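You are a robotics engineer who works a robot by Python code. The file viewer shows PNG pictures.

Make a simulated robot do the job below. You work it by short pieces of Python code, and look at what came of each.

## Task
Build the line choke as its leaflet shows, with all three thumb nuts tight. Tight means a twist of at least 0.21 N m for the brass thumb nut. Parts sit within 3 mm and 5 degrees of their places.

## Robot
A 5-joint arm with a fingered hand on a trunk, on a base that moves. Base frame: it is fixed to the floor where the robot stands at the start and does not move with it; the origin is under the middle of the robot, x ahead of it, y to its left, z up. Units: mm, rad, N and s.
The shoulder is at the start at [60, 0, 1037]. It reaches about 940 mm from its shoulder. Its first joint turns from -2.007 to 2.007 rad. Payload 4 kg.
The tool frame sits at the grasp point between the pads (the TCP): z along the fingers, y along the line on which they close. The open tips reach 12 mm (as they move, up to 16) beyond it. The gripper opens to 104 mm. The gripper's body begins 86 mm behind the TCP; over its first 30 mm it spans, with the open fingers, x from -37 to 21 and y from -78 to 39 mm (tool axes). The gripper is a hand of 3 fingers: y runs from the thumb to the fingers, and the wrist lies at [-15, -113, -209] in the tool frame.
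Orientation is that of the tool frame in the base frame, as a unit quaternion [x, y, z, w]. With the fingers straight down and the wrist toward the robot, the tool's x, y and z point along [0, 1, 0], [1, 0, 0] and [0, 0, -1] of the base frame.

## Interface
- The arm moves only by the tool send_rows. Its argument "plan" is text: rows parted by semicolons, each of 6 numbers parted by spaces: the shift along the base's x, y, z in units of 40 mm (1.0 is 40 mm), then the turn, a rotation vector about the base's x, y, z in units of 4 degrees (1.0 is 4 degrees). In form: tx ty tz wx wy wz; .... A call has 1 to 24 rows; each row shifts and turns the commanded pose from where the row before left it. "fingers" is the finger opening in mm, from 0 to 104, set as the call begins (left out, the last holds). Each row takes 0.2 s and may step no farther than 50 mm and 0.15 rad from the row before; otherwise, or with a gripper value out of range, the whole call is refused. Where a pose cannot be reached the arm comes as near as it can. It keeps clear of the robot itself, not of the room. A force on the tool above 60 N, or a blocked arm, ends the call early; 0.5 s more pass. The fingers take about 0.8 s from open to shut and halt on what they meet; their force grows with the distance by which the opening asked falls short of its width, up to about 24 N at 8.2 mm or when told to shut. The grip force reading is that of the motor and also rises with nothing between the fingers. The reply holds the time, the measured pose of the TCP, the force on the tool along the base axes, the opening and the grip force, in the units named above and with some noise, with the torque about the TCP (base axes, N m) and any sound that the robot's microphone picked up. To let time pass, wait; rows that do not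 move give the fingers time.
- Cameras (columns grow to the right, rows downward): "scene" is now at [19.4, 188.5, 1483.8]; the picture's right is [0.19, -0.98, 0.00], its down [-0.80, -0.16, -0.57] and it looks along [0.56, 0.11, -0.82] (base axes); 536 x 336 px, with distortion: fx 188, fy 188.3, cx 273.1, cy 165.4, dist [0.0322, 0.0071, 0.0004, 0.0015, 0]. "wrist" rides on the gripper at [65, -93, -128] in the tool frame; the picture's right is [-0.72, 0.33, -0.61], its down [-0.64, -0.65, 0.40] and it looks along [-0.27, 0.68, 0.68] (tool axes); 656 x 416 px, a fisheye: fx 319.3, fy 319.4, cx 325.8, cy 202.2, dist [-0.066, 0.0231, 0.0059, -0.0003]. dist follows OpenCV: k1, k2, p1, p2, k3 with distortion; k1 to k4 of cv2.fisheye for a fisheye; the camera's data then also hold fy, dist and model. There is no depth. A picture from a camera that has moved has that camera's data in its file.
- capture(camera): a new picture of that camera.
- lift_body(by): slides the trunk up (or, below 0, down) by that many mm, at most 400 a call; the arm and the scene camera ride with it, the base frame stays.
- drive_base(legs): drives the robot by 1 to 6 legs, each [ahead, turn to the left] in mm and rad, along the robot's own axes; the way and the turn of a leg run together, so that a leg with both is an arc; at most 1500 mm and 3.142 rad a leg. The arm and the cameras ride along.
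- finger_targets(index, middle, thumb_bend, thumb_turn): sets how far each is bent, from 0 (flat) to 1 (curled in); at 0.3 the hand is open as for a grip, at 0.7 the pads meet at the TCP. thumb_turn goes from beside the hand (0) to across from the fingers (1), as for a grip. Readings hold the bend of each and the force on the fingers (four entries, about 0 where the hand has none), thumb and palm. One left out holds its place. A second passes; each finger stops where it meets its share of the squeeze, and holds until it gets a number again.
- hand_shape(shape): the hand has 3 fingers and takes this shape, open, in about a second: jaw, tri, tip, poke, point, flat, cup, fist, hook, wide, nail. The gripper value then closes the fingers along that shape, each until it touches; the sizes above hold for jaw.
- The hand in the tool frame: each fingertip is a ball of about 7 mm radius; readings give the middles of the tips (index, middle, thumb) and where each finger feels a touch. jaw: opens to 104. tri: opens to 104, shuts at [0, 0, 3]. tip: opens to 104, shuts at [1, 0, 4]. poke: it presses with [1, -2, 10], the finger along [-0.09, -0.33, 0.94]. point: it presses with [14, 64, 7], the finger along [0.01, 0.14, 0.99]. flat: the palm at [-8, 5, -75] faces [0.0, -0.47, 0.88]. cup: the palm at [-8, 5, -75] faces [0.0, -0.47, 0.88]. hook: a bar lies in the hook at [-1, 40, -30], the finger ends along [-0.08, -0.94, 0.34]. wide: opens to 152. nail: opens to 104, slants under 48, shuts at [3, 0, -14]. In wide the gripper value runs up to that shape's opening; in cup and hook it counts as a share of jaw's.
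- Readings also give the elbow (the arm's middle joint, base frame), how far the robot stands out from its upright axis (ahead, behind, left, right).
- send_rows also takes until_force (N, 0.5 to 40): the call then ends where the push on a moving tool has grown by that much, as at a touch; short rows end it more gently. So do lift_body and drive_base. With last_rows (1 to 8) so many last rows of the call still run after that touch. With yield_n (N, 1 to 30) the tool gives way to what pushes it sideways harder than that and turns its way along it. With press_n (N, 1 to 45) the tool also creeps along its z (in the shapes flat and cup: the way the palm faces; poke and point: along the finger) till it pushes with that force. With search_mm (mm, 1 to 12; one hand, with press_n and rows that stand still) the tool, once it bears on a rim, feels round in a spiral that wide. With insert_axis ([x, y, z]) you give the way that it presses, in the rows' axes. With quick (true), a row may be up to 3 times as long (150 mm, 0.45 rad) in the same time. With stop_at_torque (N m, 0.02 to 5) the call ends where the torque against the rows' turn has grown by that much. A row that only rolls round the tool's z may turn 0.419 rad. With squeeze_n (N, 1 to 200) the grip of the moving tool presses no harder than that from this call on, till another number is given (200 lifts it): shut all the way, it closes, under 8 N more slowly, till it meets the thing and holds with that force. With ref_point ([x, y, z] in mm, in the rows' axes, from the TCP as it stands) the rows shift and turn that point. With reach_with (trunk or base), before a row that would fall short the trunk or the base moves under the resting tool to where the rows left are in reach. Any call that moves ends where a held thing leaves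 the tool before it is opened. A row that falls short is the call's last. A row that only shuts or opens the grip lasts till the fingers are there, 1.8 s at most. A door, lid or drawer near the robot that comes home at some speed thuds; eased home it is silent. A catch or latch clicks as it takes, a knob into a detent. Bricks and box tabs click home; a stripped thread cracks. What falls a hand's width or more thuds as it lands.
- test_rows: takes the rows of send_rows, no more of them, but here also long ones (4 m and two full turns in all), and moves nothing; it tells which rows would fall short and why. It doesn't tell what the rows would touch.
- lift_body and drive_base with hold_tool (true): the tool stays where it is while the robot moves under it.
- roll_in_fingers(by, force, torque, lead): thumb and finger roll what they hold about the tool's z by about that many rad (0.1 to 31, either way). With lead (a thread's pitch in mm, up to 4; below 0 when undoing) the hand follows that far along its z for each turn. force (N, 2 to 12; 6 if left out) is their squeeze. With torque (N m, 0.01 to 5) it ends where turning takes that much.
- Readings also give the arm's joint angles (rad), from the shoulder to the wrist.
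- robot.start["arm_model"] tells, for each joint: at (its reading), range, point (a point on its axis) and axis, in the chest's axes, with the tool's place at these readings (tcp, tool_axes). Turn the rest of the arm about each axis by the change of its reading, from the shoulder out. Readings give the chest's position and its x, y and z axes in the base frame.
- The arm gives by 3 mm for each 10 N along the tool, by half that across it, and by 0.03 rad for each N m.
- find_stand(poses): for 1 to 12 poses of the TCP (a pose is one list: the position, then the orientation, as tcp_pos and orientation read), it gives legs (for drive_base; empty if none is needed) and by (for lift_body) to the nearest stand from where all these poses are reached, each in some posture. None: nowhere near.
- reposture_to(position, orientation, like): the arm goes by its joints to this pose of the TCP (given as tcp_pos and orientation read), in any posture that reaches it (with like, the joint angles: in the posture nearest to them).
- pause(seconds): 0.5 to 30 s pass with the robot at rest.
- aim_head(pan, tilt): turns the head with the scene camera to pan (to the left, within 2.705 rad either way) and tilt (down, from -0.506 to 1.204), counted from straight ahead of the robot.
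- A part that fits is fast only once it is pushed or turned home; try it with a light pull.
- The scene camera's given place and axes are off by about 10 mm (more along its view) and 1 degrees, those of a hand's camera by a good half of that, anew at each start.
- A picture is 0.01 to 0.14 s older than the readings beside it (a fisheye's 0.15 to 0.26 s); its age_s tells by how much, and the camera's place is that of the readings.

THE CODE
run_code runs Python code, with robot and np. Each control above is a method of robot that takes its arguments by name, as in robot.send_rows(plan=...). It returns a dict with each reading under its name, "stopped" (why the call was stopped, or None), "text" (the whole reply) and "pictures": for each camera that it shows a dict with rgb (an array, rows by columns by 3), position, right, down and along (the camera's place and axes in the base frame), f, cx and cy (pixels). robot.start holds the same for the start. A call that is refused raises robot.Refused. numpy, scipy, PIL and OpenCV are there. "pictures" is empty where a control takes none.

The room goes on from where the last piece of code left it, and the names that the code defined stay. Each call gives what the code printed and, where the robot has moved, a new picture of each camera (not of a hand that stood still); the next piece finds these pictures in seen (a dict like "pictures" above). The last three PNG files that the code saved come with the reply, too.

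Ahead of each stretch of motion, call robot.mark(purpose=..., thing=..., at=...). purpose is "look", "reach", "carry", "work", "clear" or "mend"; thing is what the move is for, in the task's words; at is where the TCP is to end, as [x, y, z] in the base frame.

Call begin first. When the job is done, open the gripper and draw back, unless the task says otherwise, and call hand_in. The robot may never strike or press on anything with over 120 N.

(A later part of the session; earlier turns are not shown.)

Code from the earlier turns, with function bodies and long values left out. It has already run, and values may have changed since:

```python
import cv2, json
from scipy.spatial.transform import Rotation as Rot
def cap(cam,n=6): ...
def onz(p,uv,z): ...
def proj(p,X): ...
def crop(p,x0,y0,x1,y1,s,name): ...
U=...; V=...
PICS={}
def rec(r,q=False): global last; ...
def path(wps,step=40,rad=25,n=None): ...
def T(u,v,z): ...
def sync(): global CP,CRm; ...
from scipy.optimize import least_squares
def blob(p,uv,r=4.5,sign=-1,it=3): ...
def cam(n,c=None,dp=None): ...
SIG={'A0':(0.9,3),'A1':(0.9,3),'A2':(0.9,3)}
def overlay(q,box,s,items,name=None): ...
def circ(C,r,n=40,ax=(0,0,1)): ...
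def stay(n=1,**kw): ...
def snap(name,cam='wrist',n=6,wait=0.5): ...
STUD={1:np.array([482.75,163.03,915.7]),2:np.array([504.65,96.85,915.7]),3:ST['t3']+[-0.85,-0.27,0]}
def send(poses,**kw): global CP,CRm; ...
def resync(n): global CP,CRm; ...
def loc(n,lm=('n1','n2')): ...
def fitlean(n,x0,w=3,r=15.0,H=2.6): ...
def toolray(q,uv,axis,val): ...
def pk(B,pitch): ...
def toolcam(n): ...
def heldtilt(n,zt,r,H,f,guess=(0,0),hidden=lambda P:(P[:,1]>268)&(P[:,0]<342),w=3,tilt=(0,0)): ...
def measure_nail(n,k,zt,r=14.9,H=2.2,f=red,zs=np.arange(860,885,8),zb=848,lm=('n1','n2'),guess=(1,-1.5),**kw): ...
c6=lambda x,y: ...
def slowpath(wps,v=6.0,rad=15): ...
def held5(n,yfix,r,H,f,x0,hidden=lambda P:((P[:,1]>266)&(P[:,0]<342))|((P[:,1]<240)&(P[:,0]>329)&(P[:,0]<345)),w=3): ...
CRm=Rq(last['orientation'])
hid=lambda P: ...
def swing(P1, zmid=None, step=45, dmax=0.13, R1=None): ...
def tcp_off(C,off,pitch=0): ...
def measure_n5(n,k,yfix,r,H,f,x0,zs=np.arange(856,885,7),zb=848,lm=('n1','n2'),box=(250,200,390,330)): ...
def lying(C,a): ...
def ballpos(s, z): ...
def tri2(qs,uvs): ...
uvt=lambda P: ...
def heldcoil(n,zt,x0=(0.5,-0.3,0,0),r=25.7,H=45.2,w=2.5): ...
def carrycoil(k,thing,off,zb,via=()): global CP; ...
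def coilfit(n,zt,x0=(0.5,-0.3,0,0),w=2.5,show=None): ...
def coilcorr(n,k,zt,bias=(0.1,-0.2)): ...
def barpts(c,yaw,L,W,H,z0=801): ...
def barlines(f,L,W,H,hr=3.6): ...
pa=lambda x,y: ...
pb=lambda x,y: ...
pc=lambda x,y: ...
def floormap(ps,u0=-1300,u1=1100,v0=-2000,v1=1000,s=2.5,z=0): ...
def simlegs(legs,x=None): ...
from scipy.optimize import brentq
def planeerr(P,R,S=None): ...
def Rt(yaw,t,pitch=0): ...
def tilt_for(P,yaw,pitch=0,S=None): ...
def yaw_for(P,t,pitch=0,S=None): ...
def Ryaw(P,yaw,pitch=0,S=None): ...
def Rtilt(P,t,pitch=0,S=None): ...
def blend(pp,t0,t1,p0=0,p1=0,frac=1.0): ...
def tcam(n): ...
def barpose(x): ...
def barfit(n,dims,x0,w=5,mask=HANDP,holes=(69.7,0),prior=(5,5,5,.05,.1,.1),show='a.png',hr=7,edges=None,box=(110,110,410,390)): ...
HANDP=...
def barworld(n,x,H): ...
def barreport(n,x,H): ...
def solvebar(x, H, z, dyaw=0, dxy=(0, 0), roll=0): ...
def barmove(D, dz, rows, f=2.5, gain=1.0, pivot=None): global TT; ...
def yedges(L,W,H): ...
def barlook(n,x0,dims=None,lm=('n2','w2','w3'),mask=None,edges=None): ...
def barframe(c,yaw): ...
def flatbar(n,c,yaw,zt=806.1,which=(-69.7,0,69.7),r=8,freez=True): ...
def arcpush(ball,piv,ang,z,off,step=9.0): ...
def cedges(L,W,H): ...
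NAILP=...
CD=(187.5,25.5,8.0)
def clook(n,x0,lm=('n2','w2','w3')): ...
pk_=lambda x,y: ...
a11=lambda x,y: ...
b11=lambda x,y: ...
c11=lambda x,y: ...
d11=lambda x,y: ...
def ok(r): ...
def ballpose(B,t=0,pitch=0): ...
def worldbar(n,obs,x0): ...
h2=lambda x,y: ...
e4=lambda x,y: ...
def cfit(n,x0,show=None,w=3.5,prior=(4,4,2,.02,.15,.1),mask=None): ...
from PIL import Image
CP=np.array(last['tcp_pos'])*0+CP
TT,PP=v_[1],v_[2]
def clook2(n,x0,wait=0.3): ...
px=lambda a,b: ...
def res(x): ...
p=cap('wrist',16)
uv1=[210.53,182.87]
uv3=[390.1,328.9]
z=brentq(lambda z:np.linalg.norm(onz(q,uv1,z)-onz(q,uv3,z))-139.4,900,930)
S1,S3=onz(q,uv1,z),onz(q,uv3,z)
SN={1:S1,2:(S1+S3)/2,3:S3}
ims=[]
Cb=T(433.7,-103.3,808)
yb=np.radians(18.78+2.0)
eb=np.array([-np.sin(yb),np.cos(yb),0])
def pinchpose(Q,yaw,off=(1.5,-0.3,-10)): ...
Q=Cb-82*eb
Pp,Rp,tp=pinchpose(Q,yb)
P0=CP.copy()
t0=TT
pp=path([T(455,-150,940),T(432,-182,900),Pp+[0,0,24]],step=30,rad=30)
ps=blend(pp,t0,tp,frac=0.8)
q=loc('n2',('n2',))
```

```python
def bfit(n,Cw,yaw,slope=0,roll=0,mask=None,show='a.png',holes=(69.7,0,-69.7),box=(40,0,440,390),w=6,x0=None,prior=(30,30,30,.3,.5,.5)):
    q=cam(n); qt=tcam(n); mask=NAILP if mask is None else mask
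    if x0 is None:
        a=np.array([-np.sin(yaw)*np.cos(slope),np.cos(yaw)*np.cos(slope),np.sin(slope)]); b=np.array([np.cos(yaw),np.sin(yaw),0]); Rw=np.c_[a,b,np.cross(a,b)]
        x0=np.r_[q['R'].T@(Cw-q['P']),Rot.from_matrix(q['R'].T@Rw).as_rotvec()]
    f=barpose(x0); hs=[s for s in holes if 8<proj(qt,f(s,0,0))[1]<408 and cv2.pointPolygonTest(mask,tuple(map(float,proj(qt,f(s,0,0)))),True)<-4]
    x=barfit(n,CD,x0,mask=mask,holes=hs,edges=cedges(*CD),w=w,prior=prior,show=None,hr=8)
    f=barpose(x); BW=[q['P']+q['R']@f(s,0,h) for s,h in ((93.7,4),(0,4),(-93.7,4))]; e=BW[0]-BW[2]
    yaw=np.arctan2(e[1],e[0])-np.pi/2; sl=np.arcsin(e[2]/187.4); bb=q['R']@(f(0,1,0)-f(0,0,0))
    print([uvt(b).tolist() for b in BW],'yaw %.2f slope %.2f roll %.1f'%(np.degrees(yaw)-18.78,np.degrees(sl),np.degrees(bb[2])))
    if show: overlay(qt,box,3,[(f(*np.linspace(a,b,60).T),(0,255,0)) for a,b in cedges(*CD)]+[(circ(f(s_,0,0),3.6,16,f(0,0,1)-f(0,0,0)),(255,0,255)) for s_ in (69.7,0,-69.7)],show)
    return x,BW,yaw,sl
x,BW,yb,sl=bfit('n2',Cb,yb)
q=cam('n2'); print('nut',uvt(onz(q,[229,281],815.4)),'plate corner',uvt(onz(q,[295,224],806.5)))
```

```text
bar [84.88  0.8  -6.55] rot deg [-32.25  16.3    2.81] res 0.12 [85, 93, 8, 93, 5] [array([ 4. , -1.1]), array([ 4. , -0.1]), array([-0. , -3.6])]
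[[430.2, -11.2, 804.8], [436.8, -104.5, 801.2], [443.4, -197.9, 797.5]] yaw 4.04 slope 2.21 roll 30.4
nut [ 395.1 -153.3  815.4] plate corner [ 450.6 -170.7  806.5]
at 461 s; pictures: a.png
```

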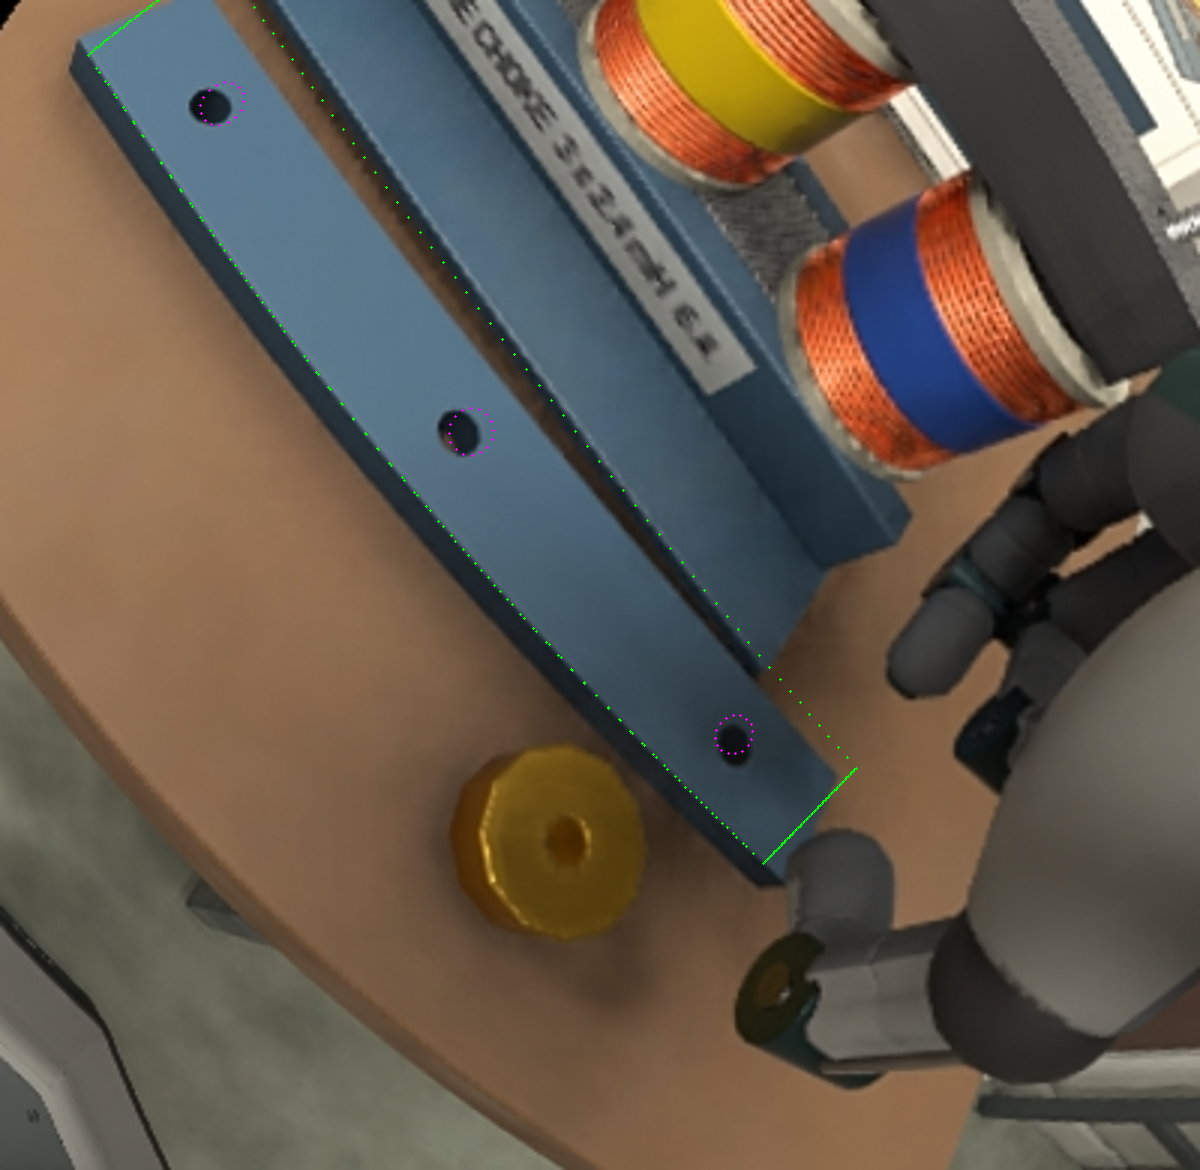

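```python
q=cam('n2'); uvs=[blob(PICS['n2'],uv,9,it=6) for uv in ([110,35],[193,144],[284,248])]
def res(x):
    f=barpts(x[:2],x[2]+np.pi/2,0,0,0,z0=x[3]); return np.concatenate([proj(q,f(s,0))-uv for s,uv in zip((69.7,0,-69.7),uvs)])
s=least_squares(res,[Cb[0],Cb[1],np.radians(21),808]); print(uvt(np.r_[s.x[:2],s.x[3]]),np.degrees(s.x[2])-18.78,s.fun.round(2))
x,BW,yb,sl=bfit('n2',np.r_[s.x[:2],s.x[3]],s.x[2],w=2.5,prior=(5,5,5,.02,.1,.1))
zt=BW[1][2]+4; print('nut',uvt(onz(q,[229,281],zt+7.4)),'plate corner',uvt(onz(q,[295,224],zt-1.5)))
```

```text
[ 432.  -103.7  805.5] 2.666183504841353 [ 0.02  0.   -0.04  0.01  0.03 -0.01]
bar [85.9  -1.89 -7.81] rot deg [-1.77 14.02 -0.18] res 0.09 [93, 92, 10, 93, 2] [array([-0.,  0.]), array([-0.2,  0.2]), array([-0.1,  0.1])]
[[427.7, -10.0, 801.5], [432.0, -103.6, 801.5], [436.3, -197.2, 801.5]] yaw 2.63 slope -0.01 roll 1.5
nut [ 396.2 -154.4  812.9] plate corner [ 452.8 -172.1  804. ]
at 461 s; pictures: a.png
```

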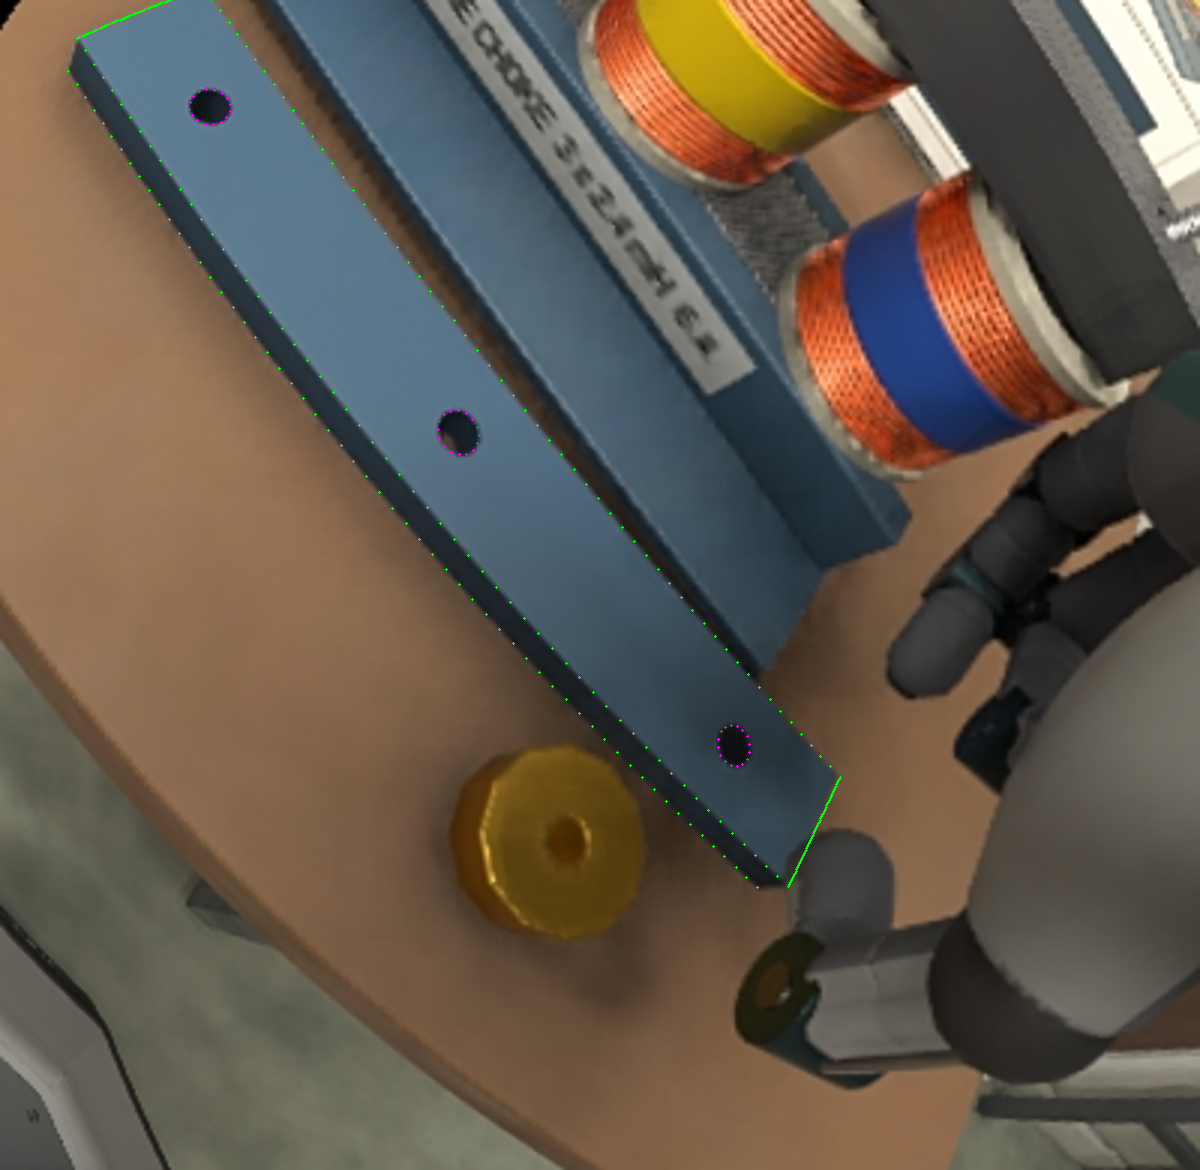

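```python
resync('n2'); eb=np.array([-np.sin(yb),np.cos(yb),0])
Q=BW[1]-83*eb; Pp,Rp,tp=pinchpose(Q,yb); print(uvt(Pp),np.degrees(tp))
robot.mark(purpose='reach',thing='clamp bar',at=Pp.round().tolist())
P0=CP.copy()
r=ok(send([(np.r_[(P0+(Pp-P0)*a)[:2],Pp[2]+z],Rp) for a,z in ((.5,23),(.9,17),(1,11),(1,7),(1,5))]))
r=send([(Pp+[0,0,z],Rp) for z in (3,1.5,0,-1,-2)],until_force=2.5)
print(r.get('touch'),r['fingertips'])
snap('n3'); x,BW2,_,_=bfit('n3',BW[1]+[0,0,4],yb,w=4,prior=(5,5,5,.02,.1,.1),box=(60,0,440,380))
q=cam('n3'); print('bar at pinch (tool)',barpose(x)(-83,0,0))
```

```text
[ 436.3 -190.5  792.2] -14.439579693136087
t 462.7 stop None tcp [474.5, -39.5, 797.1] z [ 0.088 -0.229 -0.969] F [-0.1, -0.1, 0.3] T [-0.02, -0.02, -0.03] w 32.2 gf 0.0 [0.1, 0.0, 0.0, 0.1, 0.0, 0.0]
    ["joints allow a turn about the tool's z of: [0.0, 0.0]"]
t 464.1 stop stopped in row 4: the force on the tool changed by as much as was asked; the commanded pose now lies on the row's line, as far along as the tool got tcp [475.7, -39.8, 795.6] z [ 0.091 -0.229 -0.969] F [0.0, -0.5, 3.1] T [0.02, -0.03, 0.0] w 32.0 gf 0.0 [2.2, 0.0, 0.0, 0.1, 0.1, 0.0]
    ['touch: [[4.9, 18.5, -7.0], -, -]', "joints allow a turn about the tool's z of: [0.0, 0.0]", "stopped in row 4: the force on the tool changed by as much as was asked; the commanded pose now lies on the row's line, as far along as the tool got"]
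[[4.9, 18.5, -7.0], None, None] [[1.9, 23.4, -13.3], [-9.2, -4.4, -47.4], [0.5, -23.4, -14.4]]
bar [ 81.18  -0.97 -34.26] rot deg [-1.2  14.4  -0.23] res 0.1 [65, 81, 2, 83, 7] [array([0.2, 0. ]), array([-0.2, -0.3])]
[[428.8, -9.4, 804.6], [433.1, -103.0, 804.5], [437.4, -196.6, 804.3]] yaw 2.64 slope 0.10 roll 1.3
bar at pinch (tool) [  0.786  -0.421 -13.626]
at 464 s; pictures: scene, wrist, a.png
```

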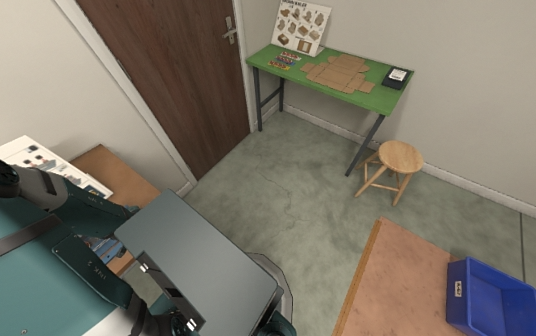

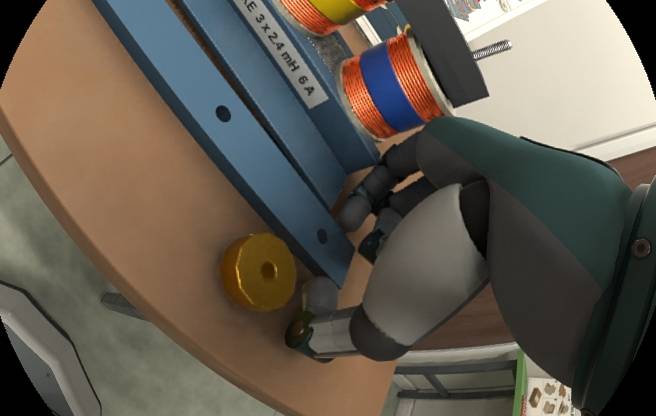

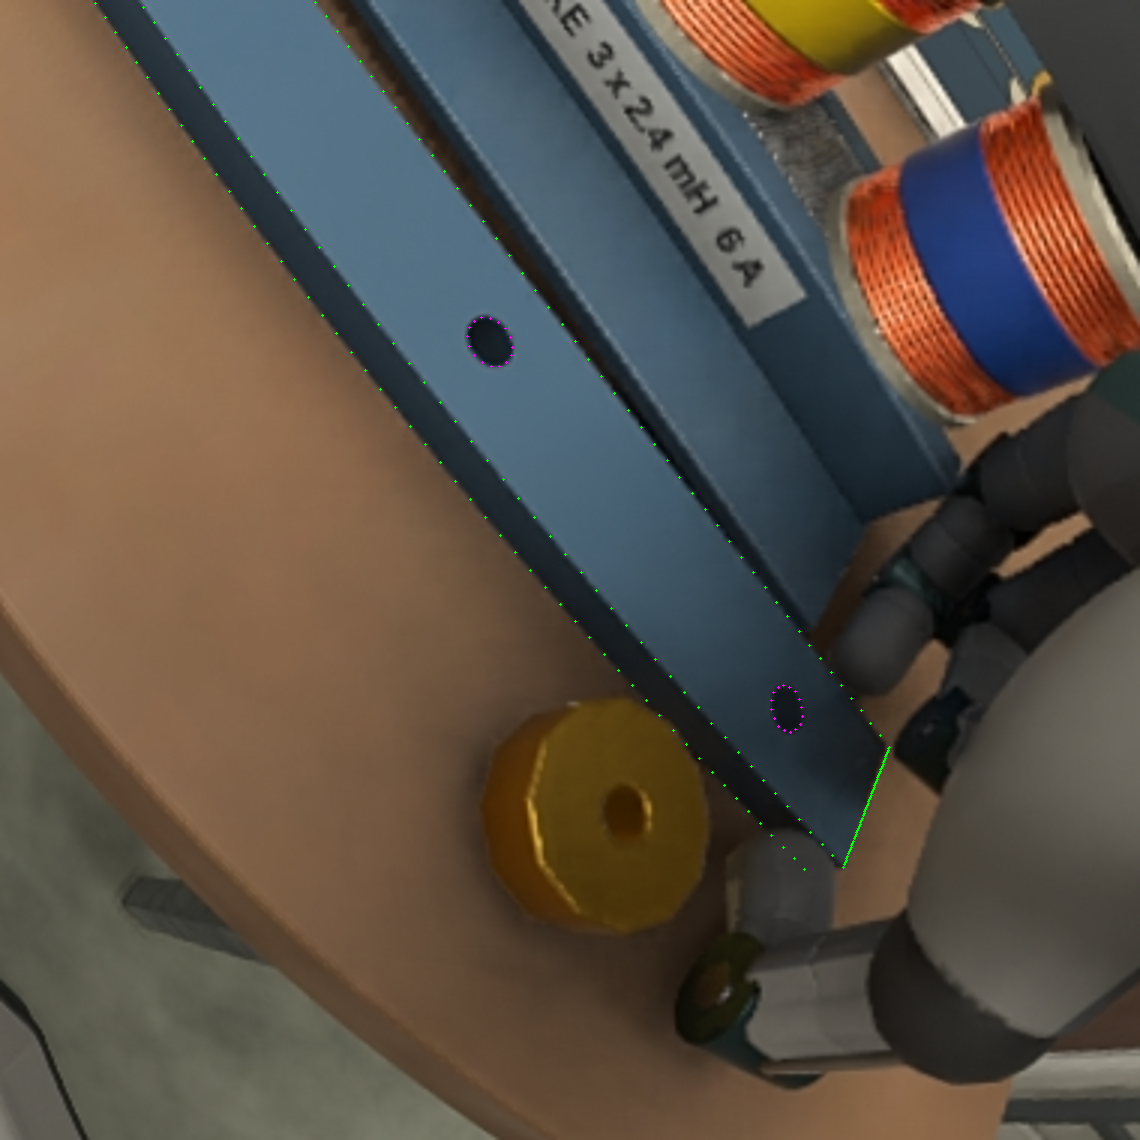

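```python
q=cam('n3'); NUT3=onz(q,[269,270],815.9); print('nut',uvt(NUT3))
r=ok(stay(6,fingers=0,squeeze_n=6,press_n=3)); print(r.get('touch'),r['fingertips'])
Pn=CP.copy(); Pn[2]+=0.8
robot.mark(purpose='mend',thing='clamp bar',at=(Pn-U*36+[0,0,21]).round().tolist())
tq=lambda p:Rt(yb,tilt_for(p,yb))
pp=[Pn+[0,0,z]+V*z*0.06-U*du for z,du in ((3,0),(9,0),(16,1),(22,3),(25,7),(26,14),(26,22),(26,29),(26,34),(25.5,36))]
r=ok(send([(p,tq(p)) for p in pp])); print(r.get('touch'),r['fingertips'])
snap('n4',n=2,wait=0.3); crop(PICS['n4'],40,0,440,390,3,'a.png')
```

```text
nut [ 397.8 -153.5  815.9]
t 466.2 stop None tcp [475.3, -39.4, 795.2] z [ 0.09  -0.23  -0.969] F [0.3, -0.8, 2.2] T [-0.02, 0.06, -0.03] w 23.4 gf 5.4 [1.1, 0.0, 0.1, 0.0, 0.0, 0.1]
    ['mean force: [1.02, 0.31, 3.16]', 'touch: [[5.5, 15.3, -5.7], -, -]', "joints allow a turn about the tool's z of: [0.0, 0.0]"]
[[5.5, 15.3, -5.7], None, None] [[2.4, 19.0, -14.0], [-8.5, -3.6, -56.3], [2.8, -21.0, -16.1]]
t 468.7 stop None tcp [439.5, -49.0, 819.9] z [ 0.094 -0.245 -0.965] F [-0.1, 0.8, 0.1] T [-0.03, -0.01, 0.0] w 20.2 gf 2.8 [3.8, 0.0, 0.0, 0.0, 2.8, 0.0]
    ['touch: [[1.7, 13.0, -7.2], -, [-1.0, -14.1, -7.0]]', "joints allow a turn about the tool's z of: [0.0, 0.0]"]
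[[1.7, 13.0, -7.2], None, [-1.0, -14.1, -7.0]] [[3.3, 17.1, -13.2], [-8.9, -4.8, -54.8], [3.6, -18.8, -15.2]]
at 469 s; pictures: scene, wrist, a.png
```

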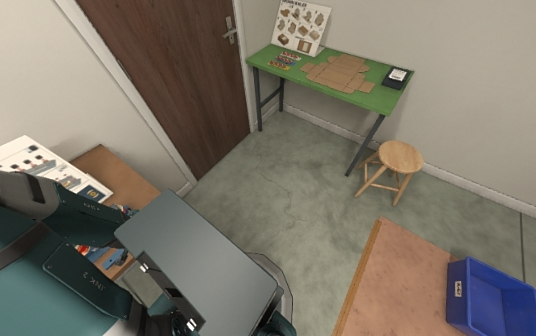

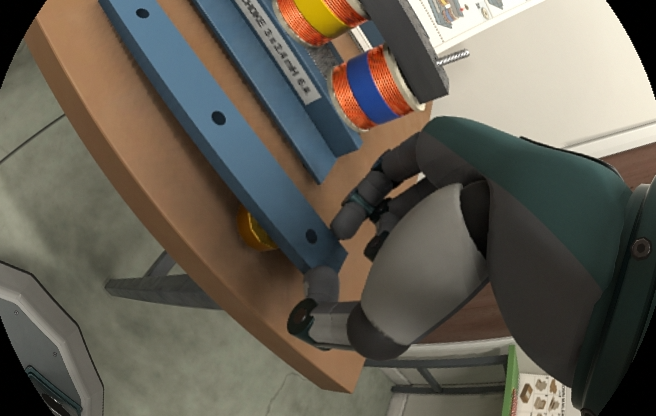

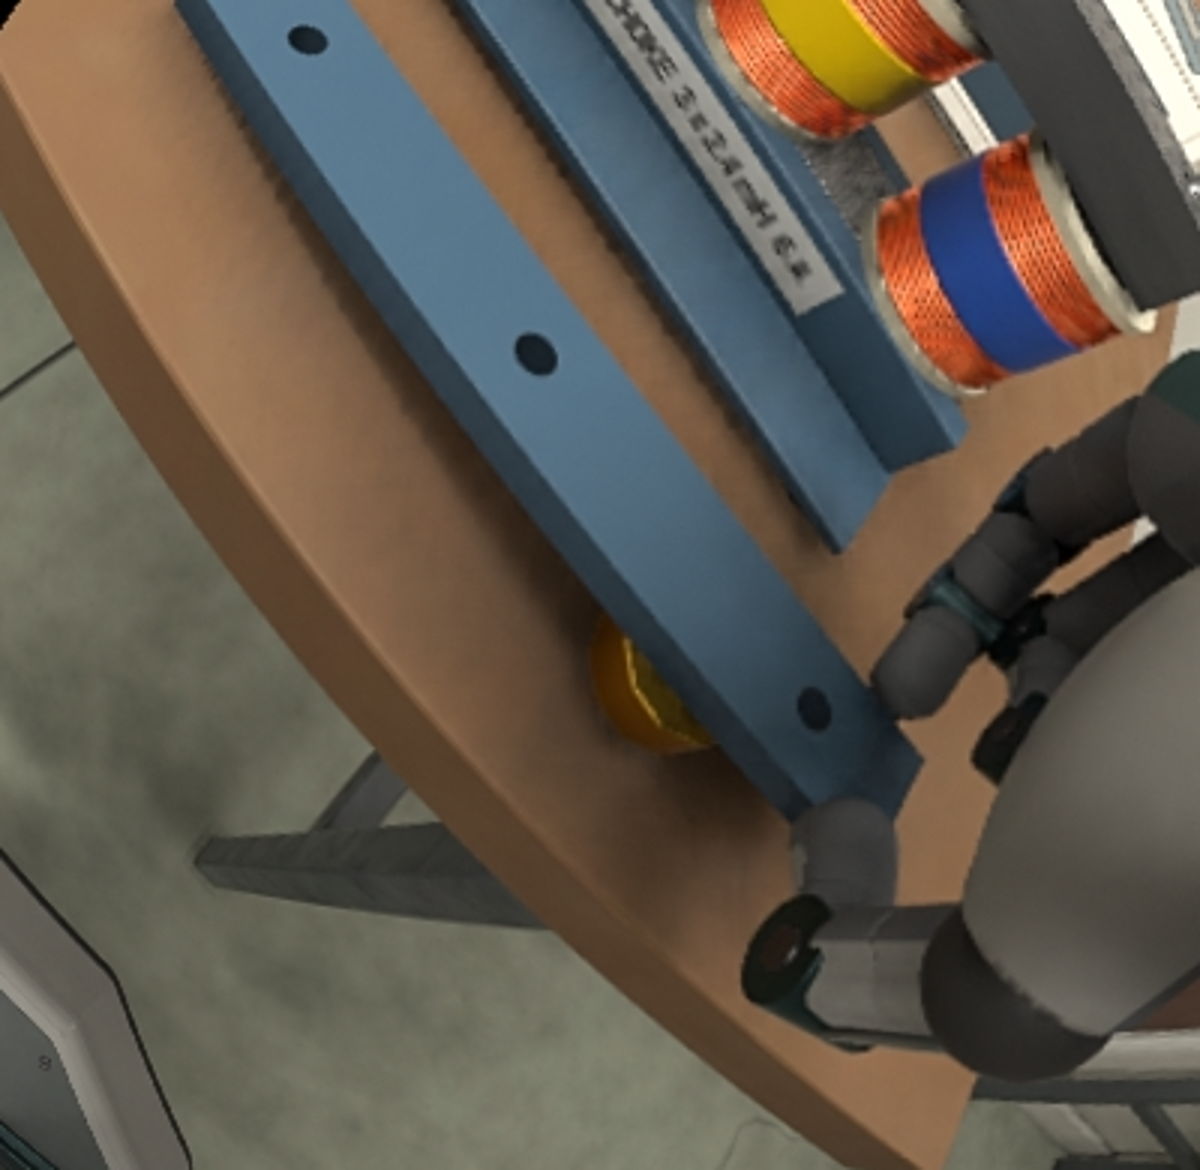

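```python
def holeinit(n,uv0,Cw,yaw,slope,ss=(69.7,0,-69.7),r=9):
    q=cam(n); uvs=[blob(PICS[n],uv,r,it=6) for uv in uv0]
    def res(x):
        a=np.array([-np.sin(x[3])*np.cos(x[4]),np.cos(x[3])*np.cos(x[4]),np.sin(x[4])]); return np.r_[np.concatenate([proj(q,x[:3]+a*s)-uv for s,uv in zip(ss,uvs)]),(x[4]-slope)*1]
    s=least_squares(res,np.r_[Cw,yaw,slope]); print(uvt(s.x[:3]),np.degrees(s.x[3:])-[18.78,0],np.abs(s.fun).max().round(2)); return s.x
h=holeinit('n4',([142,13],[218,118],[311,236]),T(400,-103,818),yb,-0.11)
x,BW2,y2,s2=bfit('n4',h[:3],h[3],h[4],w=2.5,prior=(5,5,5,.03,.1,.1))
print('pinch',barpose(x)(-83,0,0))
```

```text
[ 405.  -100.6  817.9] [-3.836 -6.308] 0.03
bar [ 84.08   8.19 -21.01] rot deg [0.36 9.16 6.06] res 0.1 [84, 85, 1, 87, 8] [array([-0.1, -0.3]), array([0. , 0.1]), array([-0.2, -0.1])]
[[411.0, -8.1, 804.0], [405.1, -101.1, 813.9], [399.2, -194.0, 823.8]] yaw -3.64 slope -6.06 roll 0.7
pinch [ 2.598 -0.57  -7.849]
at 469 s; pictures: a.png
```

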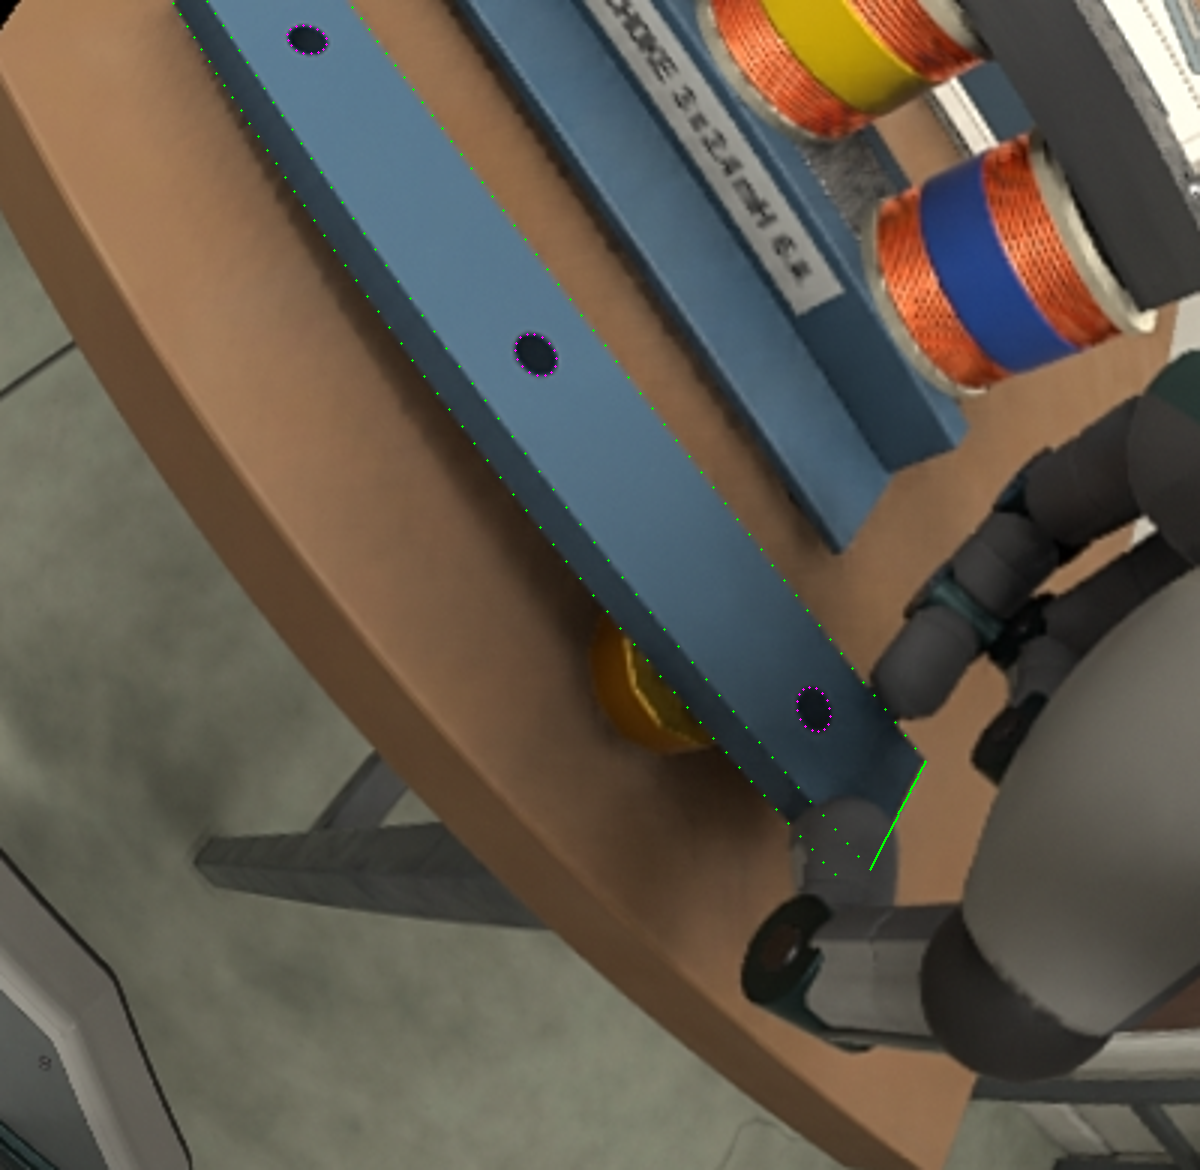

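```python
ims=[]
for n,box in (('n3',(205,215,315,325)),('n4',(215,175,325,285))):
    q=cam(n); ims.append(overlay(q,box,7,[(circ([NUT3[0],NUT3[1],815.9],13.5,40),(0,255,0)),(circ([NUT3[0],NUT3[1],800.5],13.5,40),(255,0,0))]))
Image.fromarray(np.hstack(ims)).save('a.png')
```

```text
at 469 s; pictures: a.png
```

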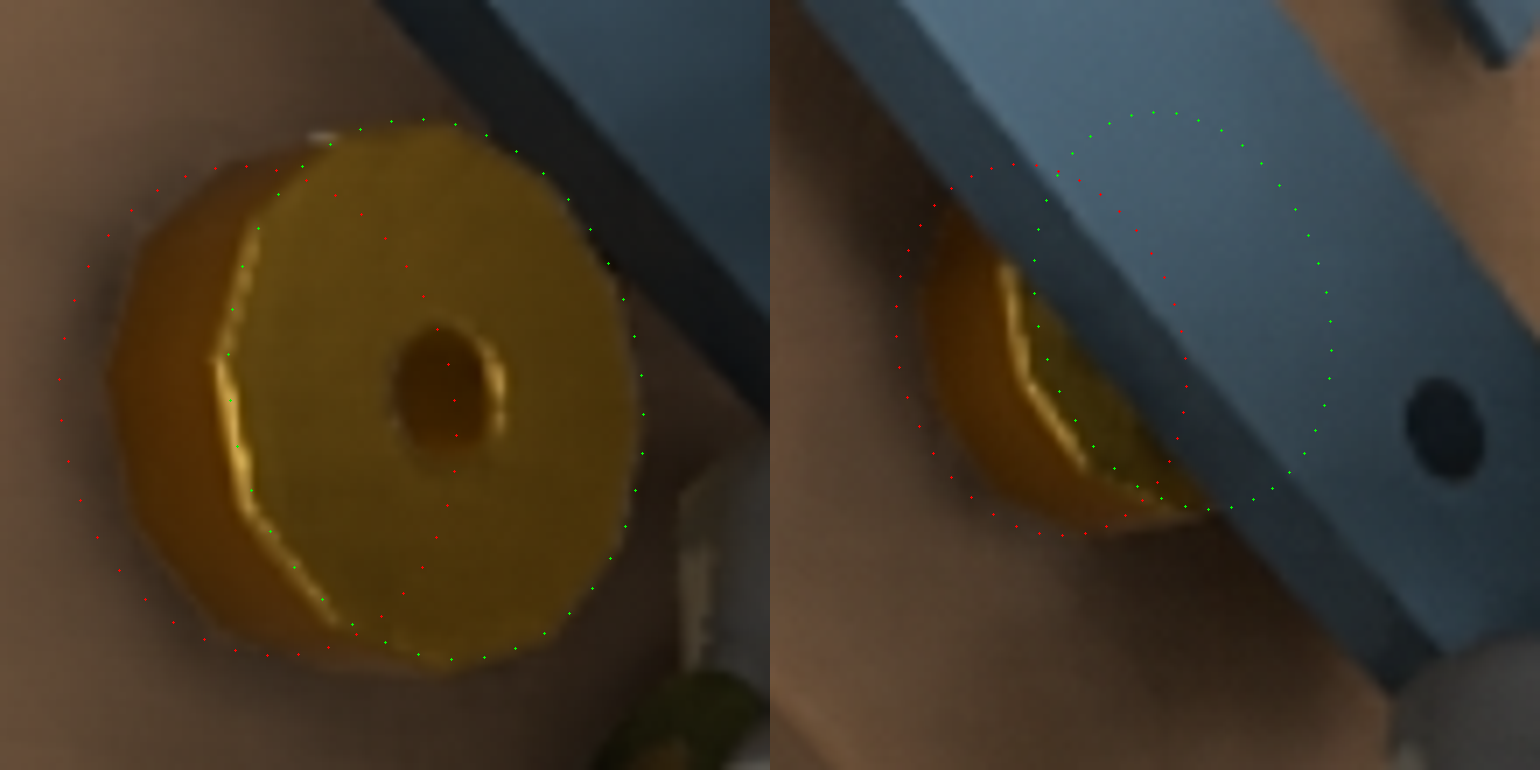

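```python
Qp=CP+CRm@np.array([1.5,-0.5,-7.5])
ps=[]
for a,dz in ((1.2,0.3),(3.2,0.3),(4.8,0),(5.5,-0.8)):
    P,R,t_=pinchpose(Qp+[0,0,dz]-U*a*0.15,yb+np.radians(a),off=(1.5,-0.5,-7.5)); ps.append((P,R))
print(np.degrees(t_))
r=send(ps); print(r.get('touch'))
snap('n5',n=2,wait=0.3)
x,BW2,y2,s2=bfit('n5',BW2[1]+[0,0,4]-U*7,y2+np.radians(4.5),s2,w=5,prior=(5,5,5,.03,.1,.1))
```

```text
-19.85326602745395
t 469.8 stop None tcp [439.8, -49.6, 820.2] z [ 0.151 -0.304 -0.941] F [1.0, 0.9, 1.1] T [0.02, -0.04, 0.0] w 20.2 gf 2.7 [4.2, 0.0, 0.0, 0.0, 3.0, 0.0]
    ['touch: [[2.6, 13.6, -7.0], -, [-1.5, -14.1, -7.9]]', "joints allow a turn about the tool's z of: [0.0, 0.0]"]
[[2.6, 13.6, -7.0], None, [-1.5, -14.1, -7.9]]
bar [ 82.84   8.69 -26.96] rot deg [ 1.31 13.38  6.36] res 0.11 [82, 83, 1, 88, 7] [array([ 0.1, -0. ]), array([-0.2, -0.1])]
[[393.9, -8.0, 802.4], [396.3, -101.1, 812.9], [398.7, -194.2, 823.4]] yaw 1.47 slope -6.46 roll 0.0
at 470 s; pictures: scene, wrist, a.png
```

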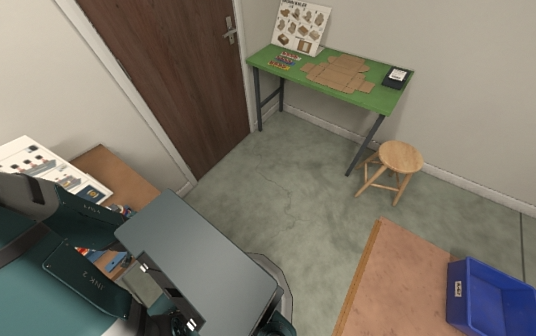

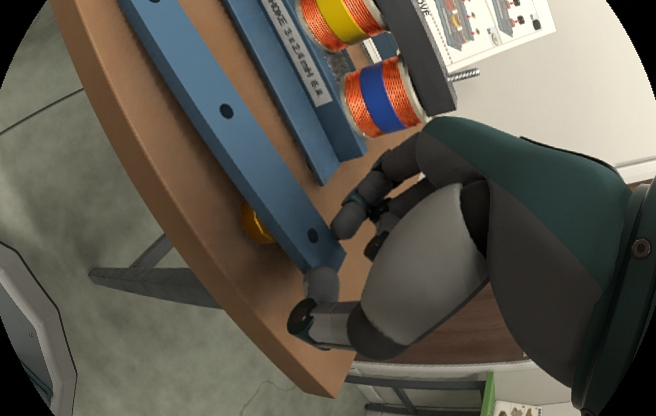

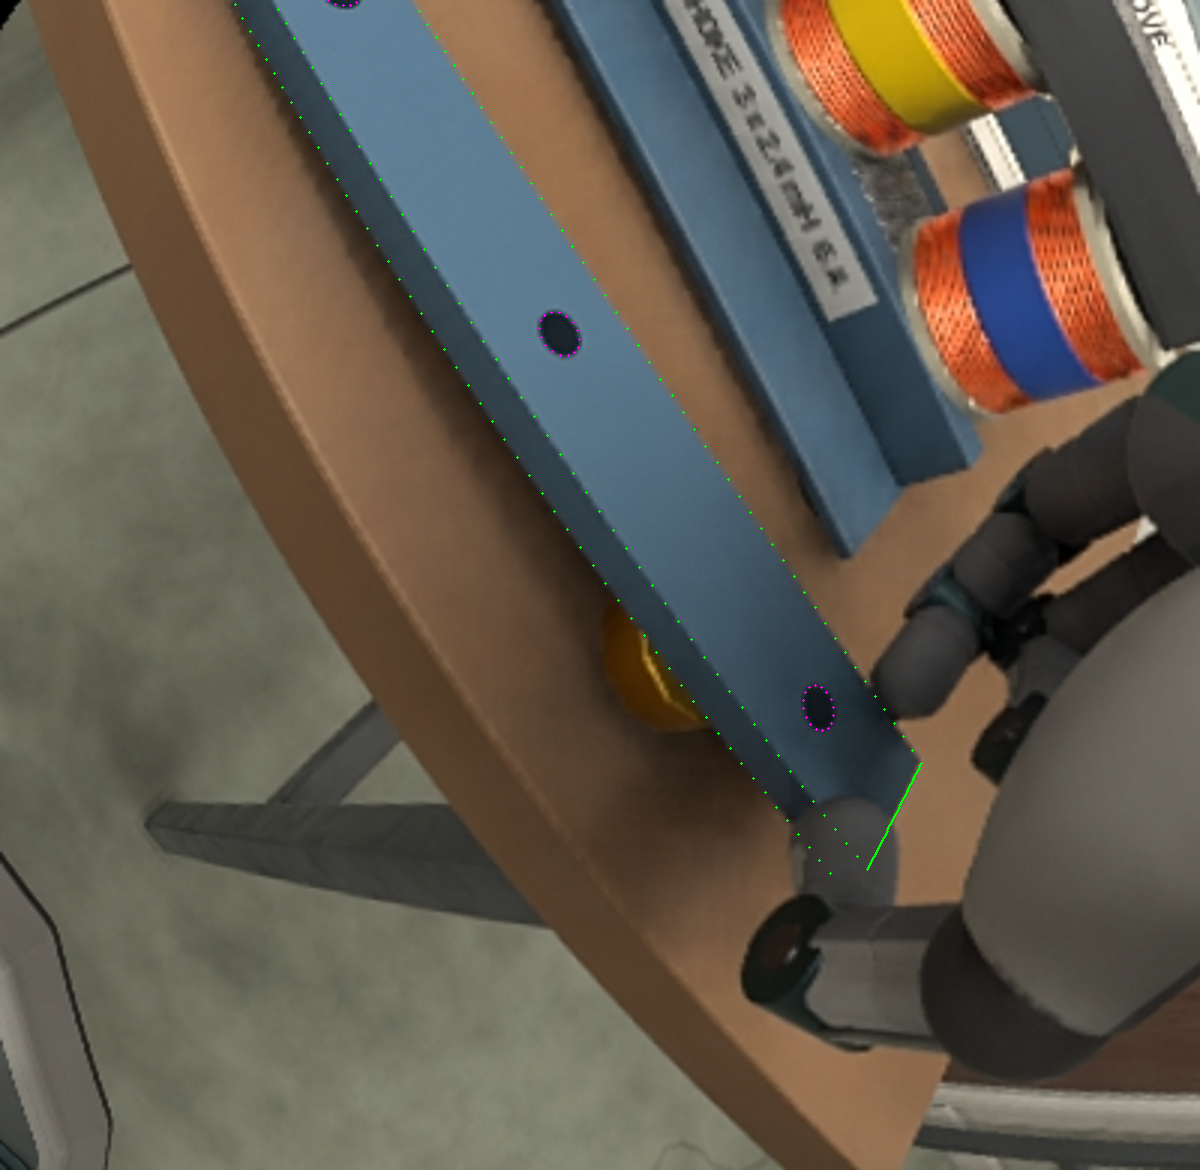

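```python
P0=CP.copy(); R0=CRm.copy(); t0=t_
Cm=BW2[1]+[0,0,1.5]; tt=np.radians(-6.4); Pg=Cm-Rtilt(Cm,tt)@np.array([0,-0.5,2.6])
robot.mark(purpose='reach',thing='clamp bar',at=Pg.round().tolist())
ps=[(P0+[0,0,-0.7],R0),(P0+[0,0,-0.7],R0),(P0+[0,0,3],R0)]
for a,z in ((.08,829),(.3,835),(.6,837),(.88,836),(1,834)):
    p=P0+(Pg-P0)*a; p[2]=z; ps.append((p,Rtilt(p,t0+(tt-t0)*a)))
r=send(ps,fingers=42)
r=rec(robot.hand_shape(shape='tri'))
SIG['n6']=(1.5,4.0); q=loc('n6',('n2',)); print(uvt(q['P']))
x,BW,yb,sl=bfit('n6',Cm+[0,0,4],y2,s2,w=4,prior=(5,5,5,.03,.1,.1),mask=HANDP,box=(100,100,450,410))
```

```text
t 472.7 stop None tcp [408.4, 31.2, 833.5] z [ 0.046 -0.106 -0.993] F [0.4, 0.2, -0.2] T [-0.01, 0.0, -0.06] w 42.0 gf 0.1 [0.0, 0.0, 0.0, 0.0, 0.0, 0.0]
    ["joints allow a turn about the tool's z of: [0.0, 0.0]"]
t 473.6 stop None tcp [408.4, 31.7, 833.7] z [ 0.047 -0.104 -0.993] F [-0.8, 0.8, 0.1] T [-0.01, 0.0, -0.01] w 97.0 gf 0.1 [0.0, 0.1, 0.2, 0.1, 0.0, 0.1]
n6 26 dp [-0.045  0.756  0.218 -0.169  0.108  1.333] rms 0.0668631812155568
[397.2 -99.7 833.5]
bar [ 1.69 -0.22 14.76] rot deg [-0.89  0.56  1.93] res 0.12 [63, 62, 12, 63, 12] [array([0. , 0.1]), array([0.1, 0.1])]
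[[395.3, -7.0, 804.7], [397.2, -100.2, 814.6], [399.1, -193.3, 824.5]] yaw 1.17 slope -6.07 roll 1.4
at 474 s; pictures: scene, wrist, a.png
```

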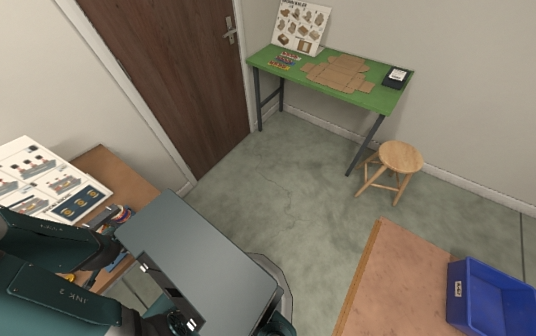

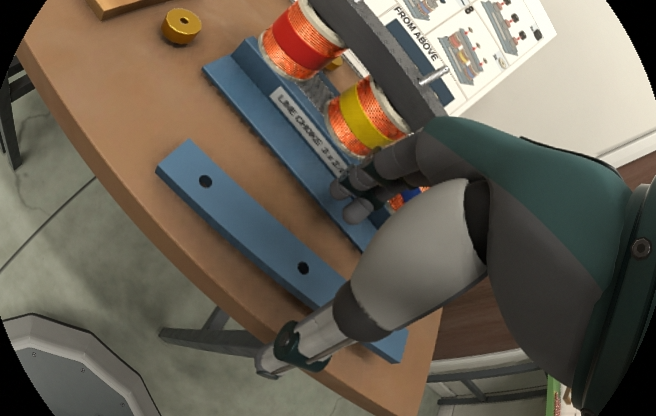

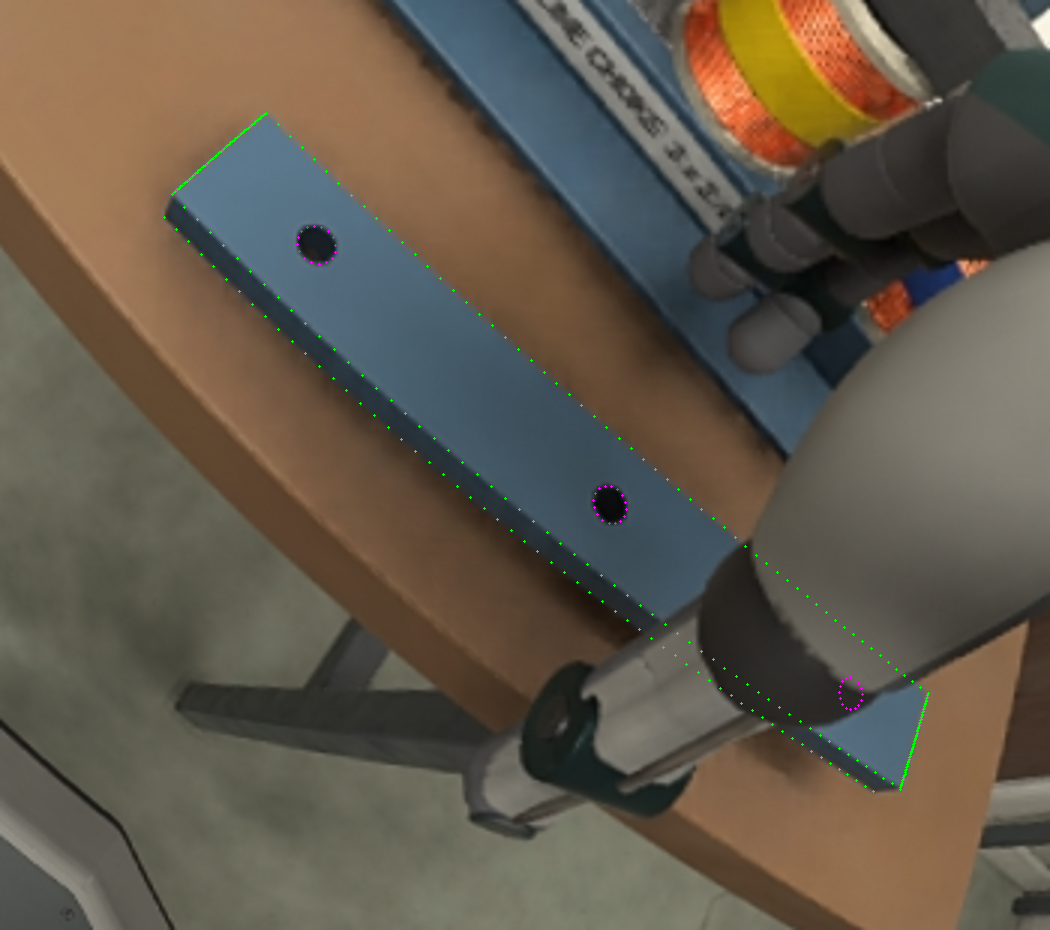

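```python
resync('n6'); tt=np.radians(-6.7)
Pg=BW[1]-Rtilt(BW[1],tt)@np.array([0,-0.9,2.3]); Rg=Rtilt(Pg,tt); print(uvt(Pg),np.degrees(yaw_for(Pg,tt))-18.78)
P0=CP.copy()
r=ok(send([(np.r_[(P0+(Pg-P0)*a)[:2],z],Rg) for a,z in ((.4,833),(.8,831),(1,827.5),(1,823),(1,819),(1,Pg[2]))],fingers=36))
SIG['n7']=(1.5,4.0); q=loc('n7',('n2',)); print(uvt(q['P']))
x,BW2,_,_=bfit('n7',BW[1]+[0,0,4],yb,sl,w=4,prior=(5,5,5,.03,.1,.1),mask=HANDP,box=(100,100,450,410))
```

```text
[398.1 -99.8 816.9] 3.5133299674453013
t 475.3 stop None tcp [408.1, 34.1, 816.1] z [ 0.036 -0.107 -0.994] F [-0.1, 0.4, -0.3] T [0.01, 0.0, 0.02] w 34.7 gf 0.1 [0.1, 0.0, 0.1, 0.0, 0.0, 0.0]
    ["joints allow a turn about the tool's z of: [0.0, 0.0]"]
n7 21 dp [-0.006  0.281  0.302 -0.011 -0.363  0.714] rms 0.06759593843343097
[398.1 -99.1 816.7]
bar [-0.55 -0.6  -1.42] rot deg [-1.66  0.4   2.  ] res 0.11 [51, 64, 12, 62, 12] [array([0.2, 0. ]), array([ 0.2, -0.1]), array([-0.6,  0.3])]
[[395.8, -6.8, 804.2], [397.6, -100.0, 814.2], [399.4, -193.1, 824.2]] yaw 1.10 slope -6.14 roll 1.5
at 475 s; pictures: scene, wrist, a.png
```

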